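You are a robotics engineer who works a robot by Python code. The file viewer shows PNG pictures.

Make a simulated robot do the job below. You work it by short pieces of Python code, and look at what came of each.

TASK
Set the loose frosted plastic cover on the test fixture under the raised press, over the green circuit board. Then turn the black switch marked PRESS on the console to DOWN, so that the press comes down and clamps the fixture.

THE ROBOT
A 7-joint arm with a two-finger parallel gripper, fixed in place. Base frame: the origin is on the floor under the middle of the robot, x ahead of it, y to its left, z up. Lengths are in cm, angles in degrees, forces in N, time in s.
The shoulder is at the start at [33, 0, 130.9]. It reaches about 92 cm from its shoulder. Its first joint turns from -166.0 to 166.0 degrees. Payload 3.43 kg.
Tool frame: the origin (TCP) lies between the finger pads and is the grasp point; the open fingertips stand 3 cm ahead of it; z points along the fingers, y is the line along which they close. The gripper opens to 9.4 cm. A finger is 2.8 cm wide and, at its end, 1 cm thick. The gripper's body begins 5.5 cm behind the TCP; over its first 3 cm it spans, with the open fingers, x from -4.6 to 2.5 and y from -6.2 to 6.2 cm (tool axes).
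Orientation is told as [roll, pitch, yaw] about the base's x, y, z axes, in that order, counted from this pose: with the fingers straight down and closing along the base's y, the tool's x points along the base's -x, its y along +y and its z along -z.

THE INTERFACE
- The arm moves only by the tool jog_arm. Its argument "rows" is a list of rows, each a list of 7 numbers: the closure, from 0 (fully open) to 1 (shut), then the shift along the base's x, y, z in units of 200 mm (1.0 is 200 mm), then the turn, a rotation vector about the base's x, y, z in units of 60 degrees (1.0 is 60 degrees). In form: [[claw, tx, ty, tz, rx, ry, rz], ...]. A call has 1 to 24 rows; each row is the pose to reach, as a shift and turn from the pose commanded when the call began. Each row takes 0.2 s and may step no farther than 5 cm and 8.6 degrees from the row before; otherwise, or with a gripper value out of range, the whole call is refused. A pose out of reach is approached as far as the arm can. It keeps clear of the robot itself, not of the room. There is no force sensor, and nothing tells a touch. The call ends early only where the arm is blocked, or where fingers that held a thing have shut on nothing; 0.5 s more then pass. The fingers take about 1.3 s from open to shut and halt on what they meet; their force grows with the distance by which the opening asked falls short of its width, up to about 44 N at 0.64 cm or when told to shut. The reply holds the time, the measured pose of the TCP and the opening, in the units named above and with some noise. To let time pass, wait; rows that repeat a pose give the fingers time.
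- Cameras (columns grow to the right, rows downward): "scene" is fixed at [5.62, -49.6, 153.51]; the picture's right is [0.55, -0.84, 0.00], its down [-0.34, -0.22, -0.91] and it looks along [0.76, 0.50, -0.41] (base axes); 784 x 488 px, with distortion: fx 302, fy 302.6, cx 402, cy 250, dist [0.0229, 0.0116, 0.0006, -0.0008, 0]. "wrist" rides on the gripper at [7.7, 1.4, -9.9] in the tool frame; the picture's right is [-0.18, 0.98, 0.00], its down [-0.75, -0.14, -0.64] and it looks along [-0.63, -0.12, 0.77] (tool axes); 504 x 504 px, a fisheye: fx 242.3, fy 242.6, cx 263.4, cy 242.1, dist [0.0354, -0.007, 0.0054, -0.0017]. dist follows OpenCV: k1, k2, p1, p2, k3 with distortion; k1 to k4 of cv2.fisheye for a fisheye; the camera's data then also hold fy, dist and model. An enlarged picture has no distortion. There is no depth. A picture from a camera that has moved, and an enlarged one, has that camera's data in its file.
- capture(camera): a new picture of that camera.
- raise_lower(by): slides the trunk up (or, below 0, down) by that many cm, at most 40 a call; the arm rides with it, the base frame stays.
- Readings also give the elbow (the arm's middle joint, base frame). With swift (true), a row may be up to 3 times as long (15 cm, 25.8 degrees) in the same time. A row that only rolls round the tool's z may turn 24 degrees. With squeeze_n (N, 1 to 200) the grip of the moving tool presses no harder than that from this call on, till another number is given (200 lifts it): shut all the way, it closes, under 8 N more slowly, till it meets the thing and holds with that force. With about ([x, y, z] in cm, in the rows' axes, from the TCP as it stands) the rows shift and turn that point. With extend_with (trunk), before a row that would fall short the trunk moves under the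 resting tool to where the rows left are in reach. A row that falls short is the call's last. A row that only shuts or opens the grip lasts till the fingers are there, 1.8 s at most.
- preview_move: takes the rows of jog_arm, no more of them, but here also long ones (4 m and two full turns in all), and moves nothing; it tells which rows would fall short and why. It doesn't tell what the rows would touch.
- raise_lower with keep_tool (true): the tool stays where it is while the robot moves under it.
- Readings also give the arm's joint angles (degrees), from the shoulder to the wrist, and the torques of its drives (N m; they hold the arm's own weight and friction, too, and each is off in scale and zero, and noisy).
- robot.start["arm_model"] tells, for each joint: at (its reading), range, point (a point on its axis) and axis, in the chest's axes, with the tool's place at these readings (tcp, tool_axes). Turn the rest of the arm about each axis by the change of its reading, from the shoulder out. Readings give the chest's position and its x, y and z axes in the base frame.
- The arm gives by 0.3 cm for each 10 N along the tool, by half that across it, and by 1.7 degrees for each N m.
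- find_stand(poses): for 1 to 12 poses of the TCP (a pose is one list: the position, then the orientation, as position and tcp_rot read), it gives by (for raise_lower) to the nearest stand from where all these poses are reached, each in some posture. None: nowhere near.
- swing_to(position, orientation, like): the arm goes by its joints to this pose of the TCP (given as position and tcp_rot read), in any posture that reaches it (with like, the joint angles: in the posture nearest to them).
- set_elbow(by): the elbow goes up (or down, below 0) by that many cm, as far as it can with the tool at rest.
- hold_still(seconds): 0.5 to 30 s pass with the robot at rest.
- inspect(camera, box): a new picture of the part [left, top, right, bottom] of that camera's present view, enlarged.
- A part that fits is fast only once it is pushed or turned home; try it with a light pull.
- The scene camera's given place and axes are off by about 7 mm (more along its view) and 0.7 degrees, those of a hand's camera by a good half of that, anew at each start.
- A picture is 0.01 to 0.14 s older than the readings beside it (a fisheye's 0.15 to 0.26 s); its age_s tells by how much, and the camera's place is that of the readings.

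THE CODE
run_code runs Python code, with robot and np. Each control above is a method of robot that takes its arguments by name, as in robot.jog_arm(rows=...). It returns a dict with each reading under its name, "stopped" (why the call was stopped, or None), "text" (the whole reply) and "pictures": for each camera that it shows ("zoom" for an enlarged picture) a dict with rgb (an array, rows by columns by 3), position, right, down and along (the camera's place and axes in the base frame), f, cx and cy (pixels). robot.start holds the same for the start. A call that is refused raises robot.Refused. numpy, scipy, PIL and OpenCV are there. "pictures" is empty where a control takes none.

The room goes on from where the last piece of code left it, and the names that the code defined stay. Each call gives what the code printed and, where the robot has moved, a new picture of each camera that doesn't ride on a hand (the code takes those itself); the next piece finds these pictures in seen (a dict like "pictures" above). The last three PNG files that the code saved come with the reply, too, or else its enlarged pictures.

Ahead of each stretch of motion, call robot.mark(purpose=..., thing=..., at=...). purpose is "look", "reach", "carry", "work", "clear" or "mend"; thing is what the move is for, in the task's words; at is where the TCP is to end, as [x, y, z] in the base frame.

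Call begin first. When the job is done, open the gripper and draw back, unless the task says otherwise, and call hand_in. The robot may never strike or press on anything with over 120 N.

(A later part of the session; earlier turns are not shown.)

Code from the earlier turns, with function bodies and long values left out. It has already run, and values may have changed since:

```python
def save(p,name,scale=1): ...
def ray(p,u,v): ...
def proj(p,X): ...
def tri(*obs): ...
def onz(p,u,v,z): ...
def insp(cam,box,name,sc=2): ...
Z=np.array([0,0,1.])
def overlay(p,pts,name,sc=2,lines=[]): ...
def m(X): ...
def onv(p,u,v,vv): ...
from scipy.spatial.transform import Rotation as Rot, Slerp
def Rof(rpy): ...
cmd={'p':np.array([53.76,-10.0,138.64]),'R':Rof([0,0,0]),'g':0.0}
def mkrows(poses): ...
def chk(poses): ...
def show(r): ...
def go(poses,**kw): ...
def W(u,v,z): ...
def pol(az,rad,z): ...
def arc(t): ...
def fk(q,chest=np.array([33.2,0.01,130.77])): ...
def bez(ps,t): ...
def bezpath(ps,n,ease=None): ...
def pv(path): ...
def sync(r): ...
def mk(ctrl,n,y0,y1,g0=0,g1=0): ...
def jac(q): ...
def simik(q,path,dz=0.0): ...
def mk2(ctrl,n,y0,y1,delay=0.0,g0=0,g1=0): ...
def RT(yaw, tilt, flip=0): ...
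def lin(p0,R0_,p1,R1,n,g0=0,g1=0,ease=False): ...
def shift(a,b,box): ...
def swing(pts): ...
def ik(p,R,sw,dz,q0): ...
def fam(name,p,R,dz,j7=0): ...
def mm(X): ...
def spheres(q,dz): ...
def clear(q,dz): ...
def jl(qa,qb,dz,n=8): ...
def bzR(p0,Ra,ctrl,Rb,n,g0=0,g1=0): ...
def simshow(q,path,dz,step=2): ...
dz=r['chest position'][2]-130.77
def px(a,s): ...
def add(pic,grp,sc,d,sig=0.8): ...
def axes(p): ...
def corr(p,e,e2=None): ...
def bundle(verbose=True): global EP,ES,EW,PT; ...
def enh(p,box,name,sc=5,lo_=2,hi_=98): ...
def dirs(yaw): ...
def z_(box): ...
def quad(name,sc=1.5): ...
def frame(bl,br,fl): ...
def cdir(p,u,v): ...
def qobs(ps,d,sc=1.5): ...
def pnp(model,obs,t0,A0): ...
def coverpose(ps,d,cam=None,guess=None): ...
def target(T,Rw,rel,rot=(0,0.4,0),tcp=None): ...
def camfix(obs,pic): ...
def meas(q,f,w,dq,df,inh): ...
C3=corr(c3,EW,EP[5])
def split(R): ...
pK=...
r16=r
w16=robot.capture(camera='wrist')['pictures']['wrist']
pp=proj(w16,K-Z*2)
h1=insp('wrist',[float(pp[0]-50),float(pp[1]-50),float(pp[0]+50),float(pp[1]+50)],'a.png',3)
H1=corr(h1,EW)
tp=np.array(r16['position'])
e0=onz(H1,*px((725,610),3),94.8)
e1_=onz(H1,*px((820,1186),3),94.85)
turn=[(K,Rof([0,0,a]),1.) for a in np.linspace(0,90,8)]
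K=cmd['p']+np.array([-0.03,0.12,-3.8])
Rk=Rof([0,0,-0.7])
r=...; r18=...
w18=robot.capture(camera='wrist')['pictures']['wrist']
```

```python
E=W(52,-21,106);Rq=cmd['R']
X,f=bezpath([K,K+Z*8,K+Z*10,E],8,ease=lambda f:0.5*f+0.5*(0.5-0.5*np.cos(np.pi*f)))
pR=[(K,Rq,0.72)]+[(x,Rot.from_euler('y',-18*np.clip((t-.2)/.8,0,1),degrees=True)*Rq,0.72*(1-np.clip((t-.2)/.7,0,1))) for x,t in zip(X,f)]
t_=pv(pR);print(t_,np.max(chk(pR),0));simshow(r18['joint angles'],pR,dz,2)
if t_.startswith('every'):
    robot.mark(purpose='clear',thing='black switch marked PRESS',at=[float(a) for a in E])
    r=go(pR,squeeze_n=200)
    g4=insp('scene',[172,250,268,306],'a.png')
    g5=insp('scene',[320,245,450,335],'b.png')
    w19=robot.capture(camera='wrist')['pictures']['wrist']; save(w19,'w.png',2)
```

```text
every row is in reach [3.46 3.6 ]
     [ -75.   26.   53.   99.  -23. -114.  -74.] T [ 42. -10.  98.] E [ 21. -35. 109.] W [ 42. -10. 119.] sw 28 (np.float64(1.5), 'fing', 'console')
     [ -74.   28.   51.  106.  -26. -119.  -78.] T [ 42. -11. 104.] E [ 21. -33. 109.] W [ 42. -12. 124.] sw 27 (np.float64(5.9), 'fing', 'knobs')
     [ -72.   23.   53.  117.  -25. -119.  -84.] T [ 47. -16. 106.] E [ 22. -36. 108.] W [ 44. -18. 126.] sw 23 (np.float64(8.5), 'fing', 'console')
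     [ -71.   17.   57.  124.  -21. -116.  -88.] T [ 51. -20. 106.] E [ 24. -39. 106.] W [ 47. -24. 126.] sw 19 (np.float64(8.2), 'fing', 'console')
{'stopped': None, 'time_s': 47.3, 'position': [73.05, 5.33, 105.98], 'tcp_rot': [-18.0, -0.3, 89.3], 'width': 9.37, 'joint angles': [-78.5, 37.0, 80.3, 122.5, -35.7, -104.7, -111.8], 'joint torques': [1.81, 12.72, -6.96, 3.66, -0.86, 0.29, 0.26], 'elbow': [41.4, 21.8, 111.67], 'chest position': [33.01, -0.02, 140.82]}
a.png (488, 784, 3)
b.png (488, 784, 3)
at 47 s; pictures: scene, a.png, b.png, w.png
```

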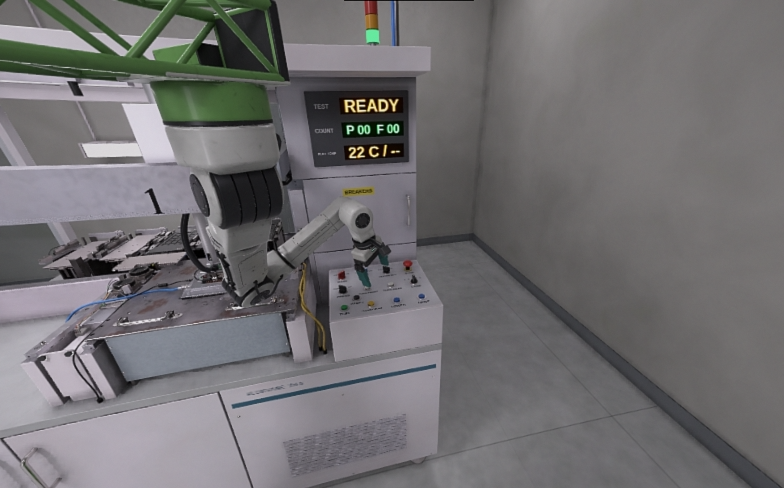

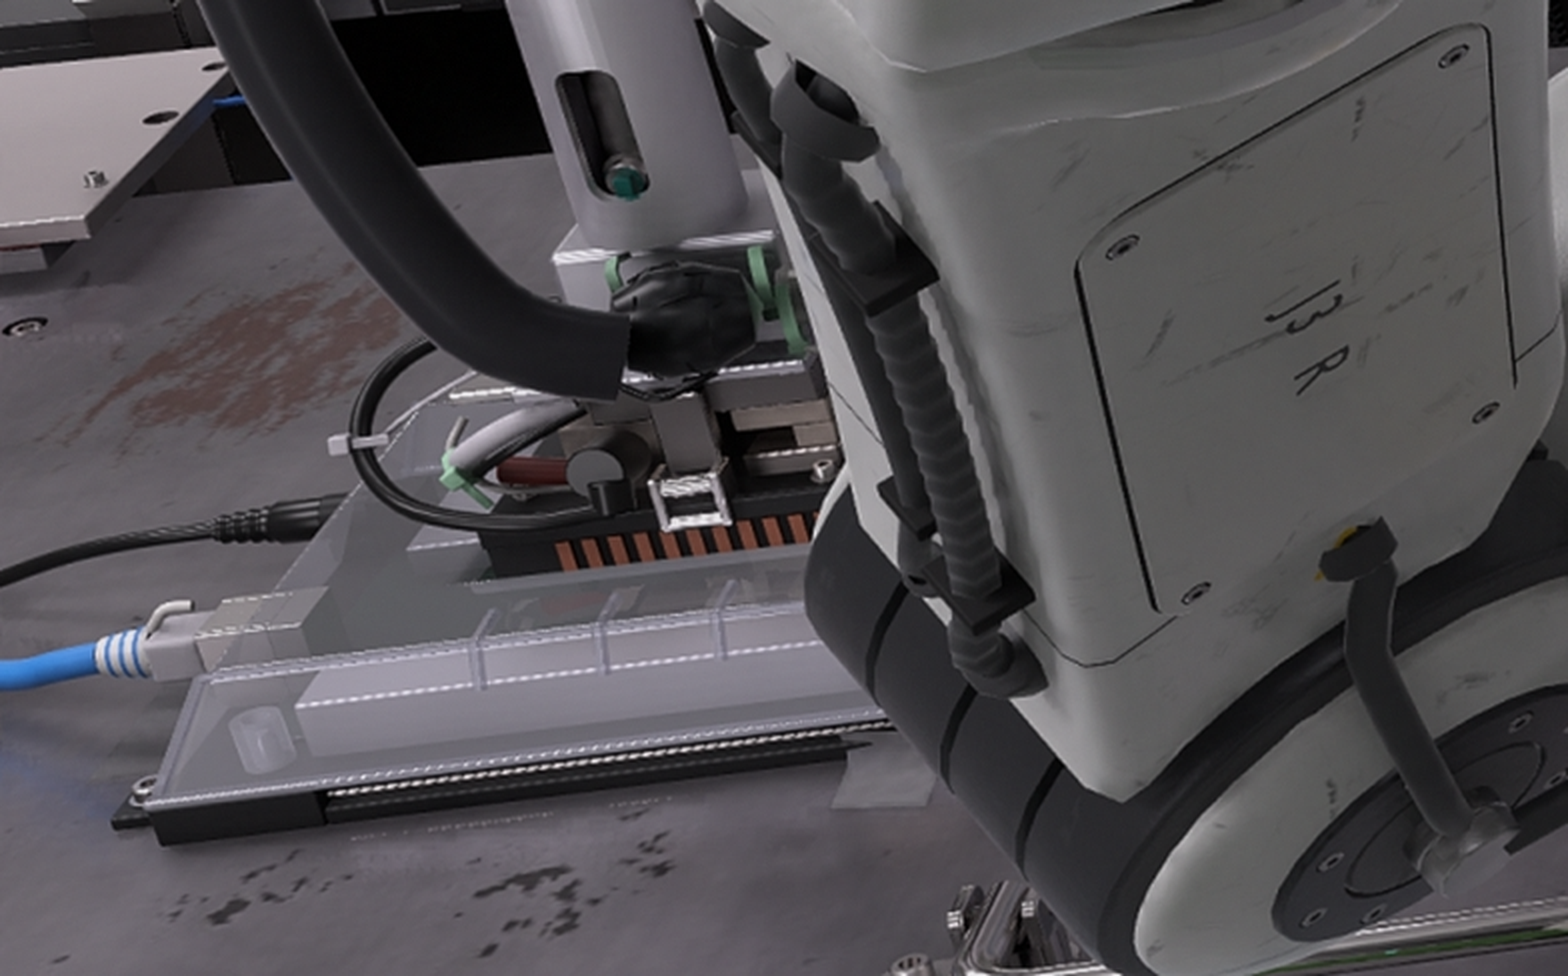

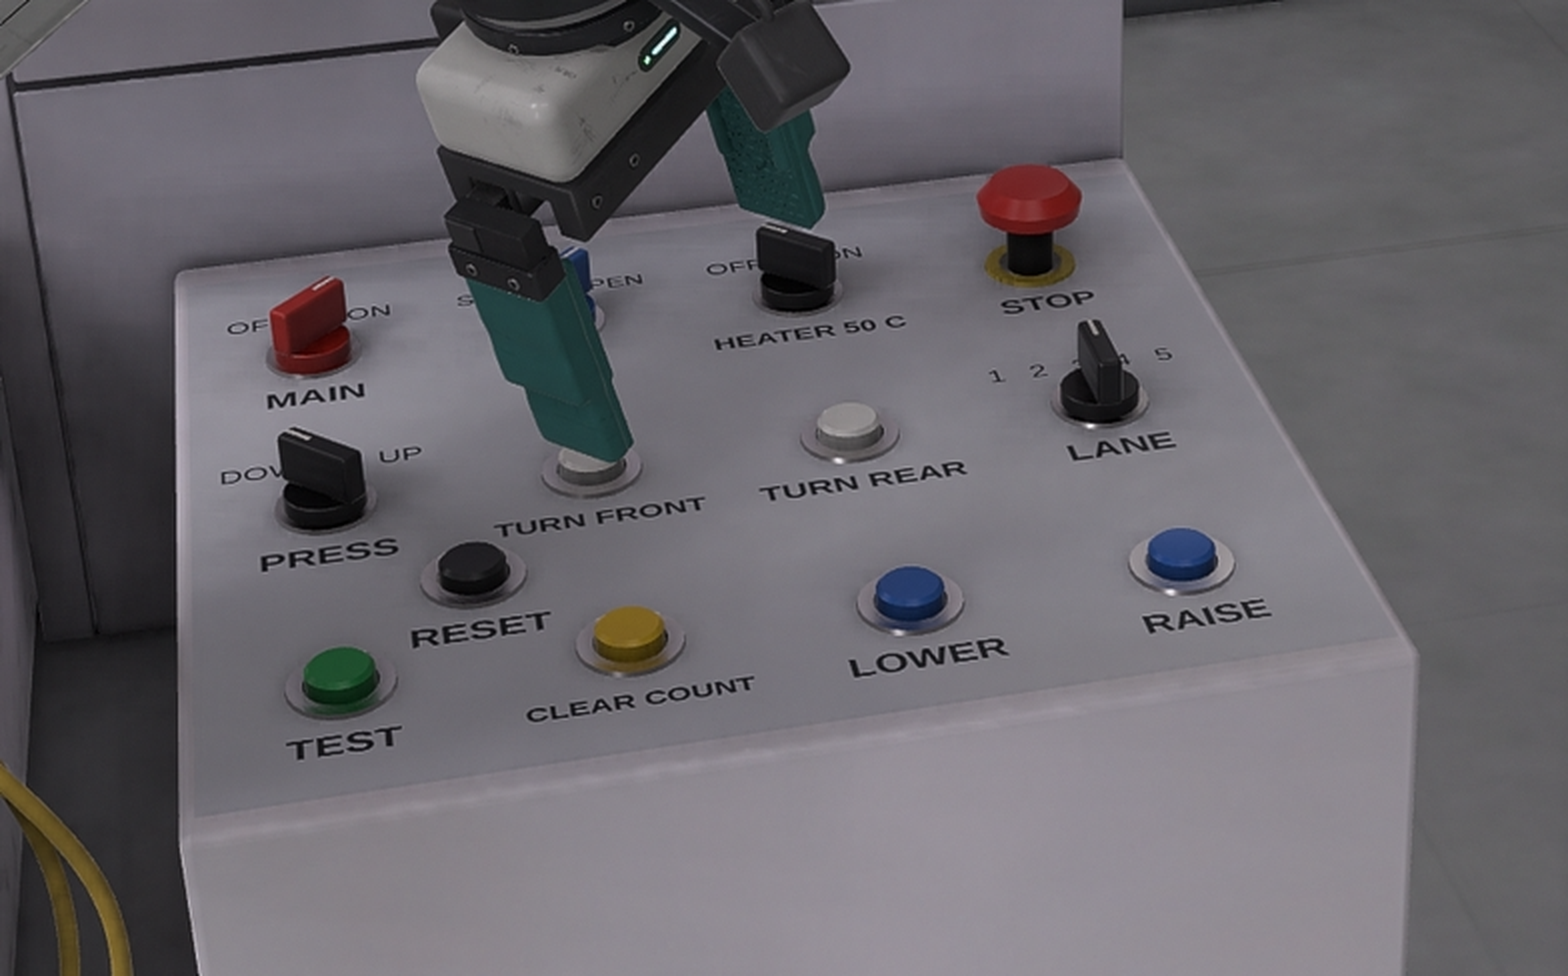

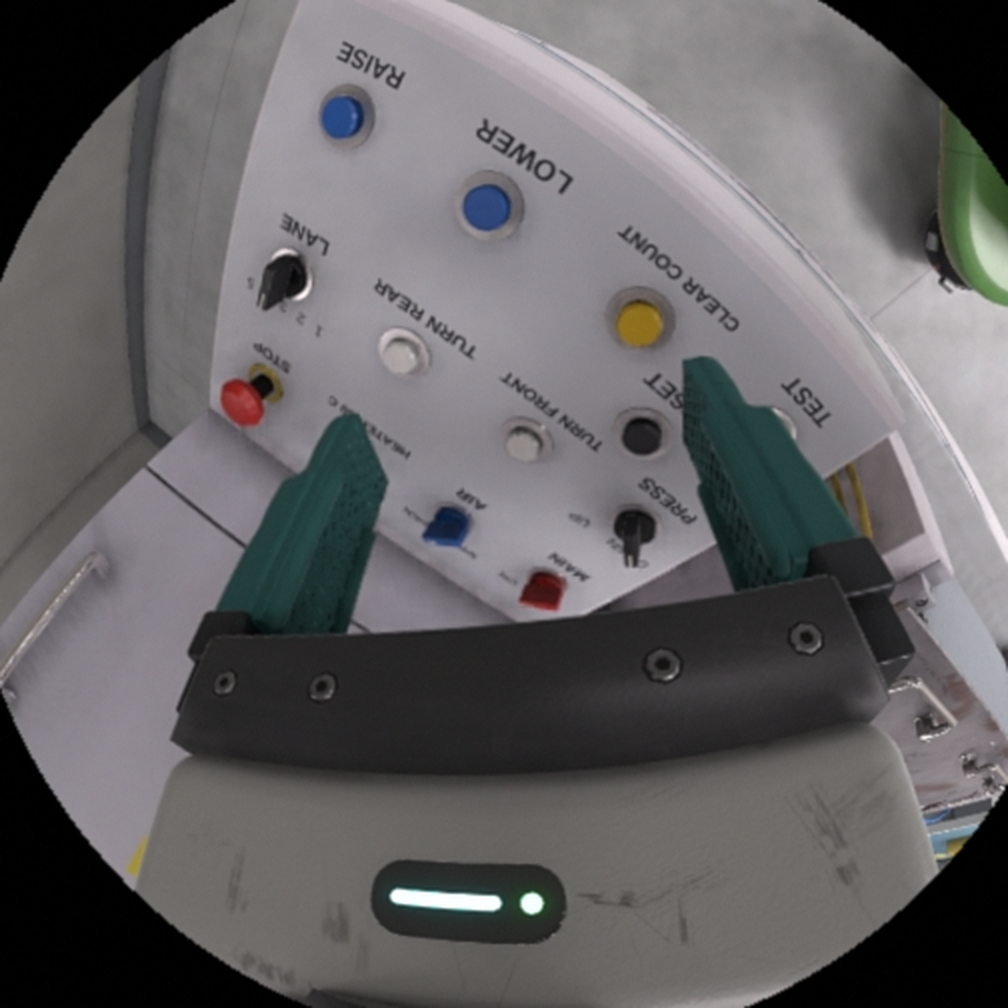

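Request:
hand_in()

```text
Handed in.
```

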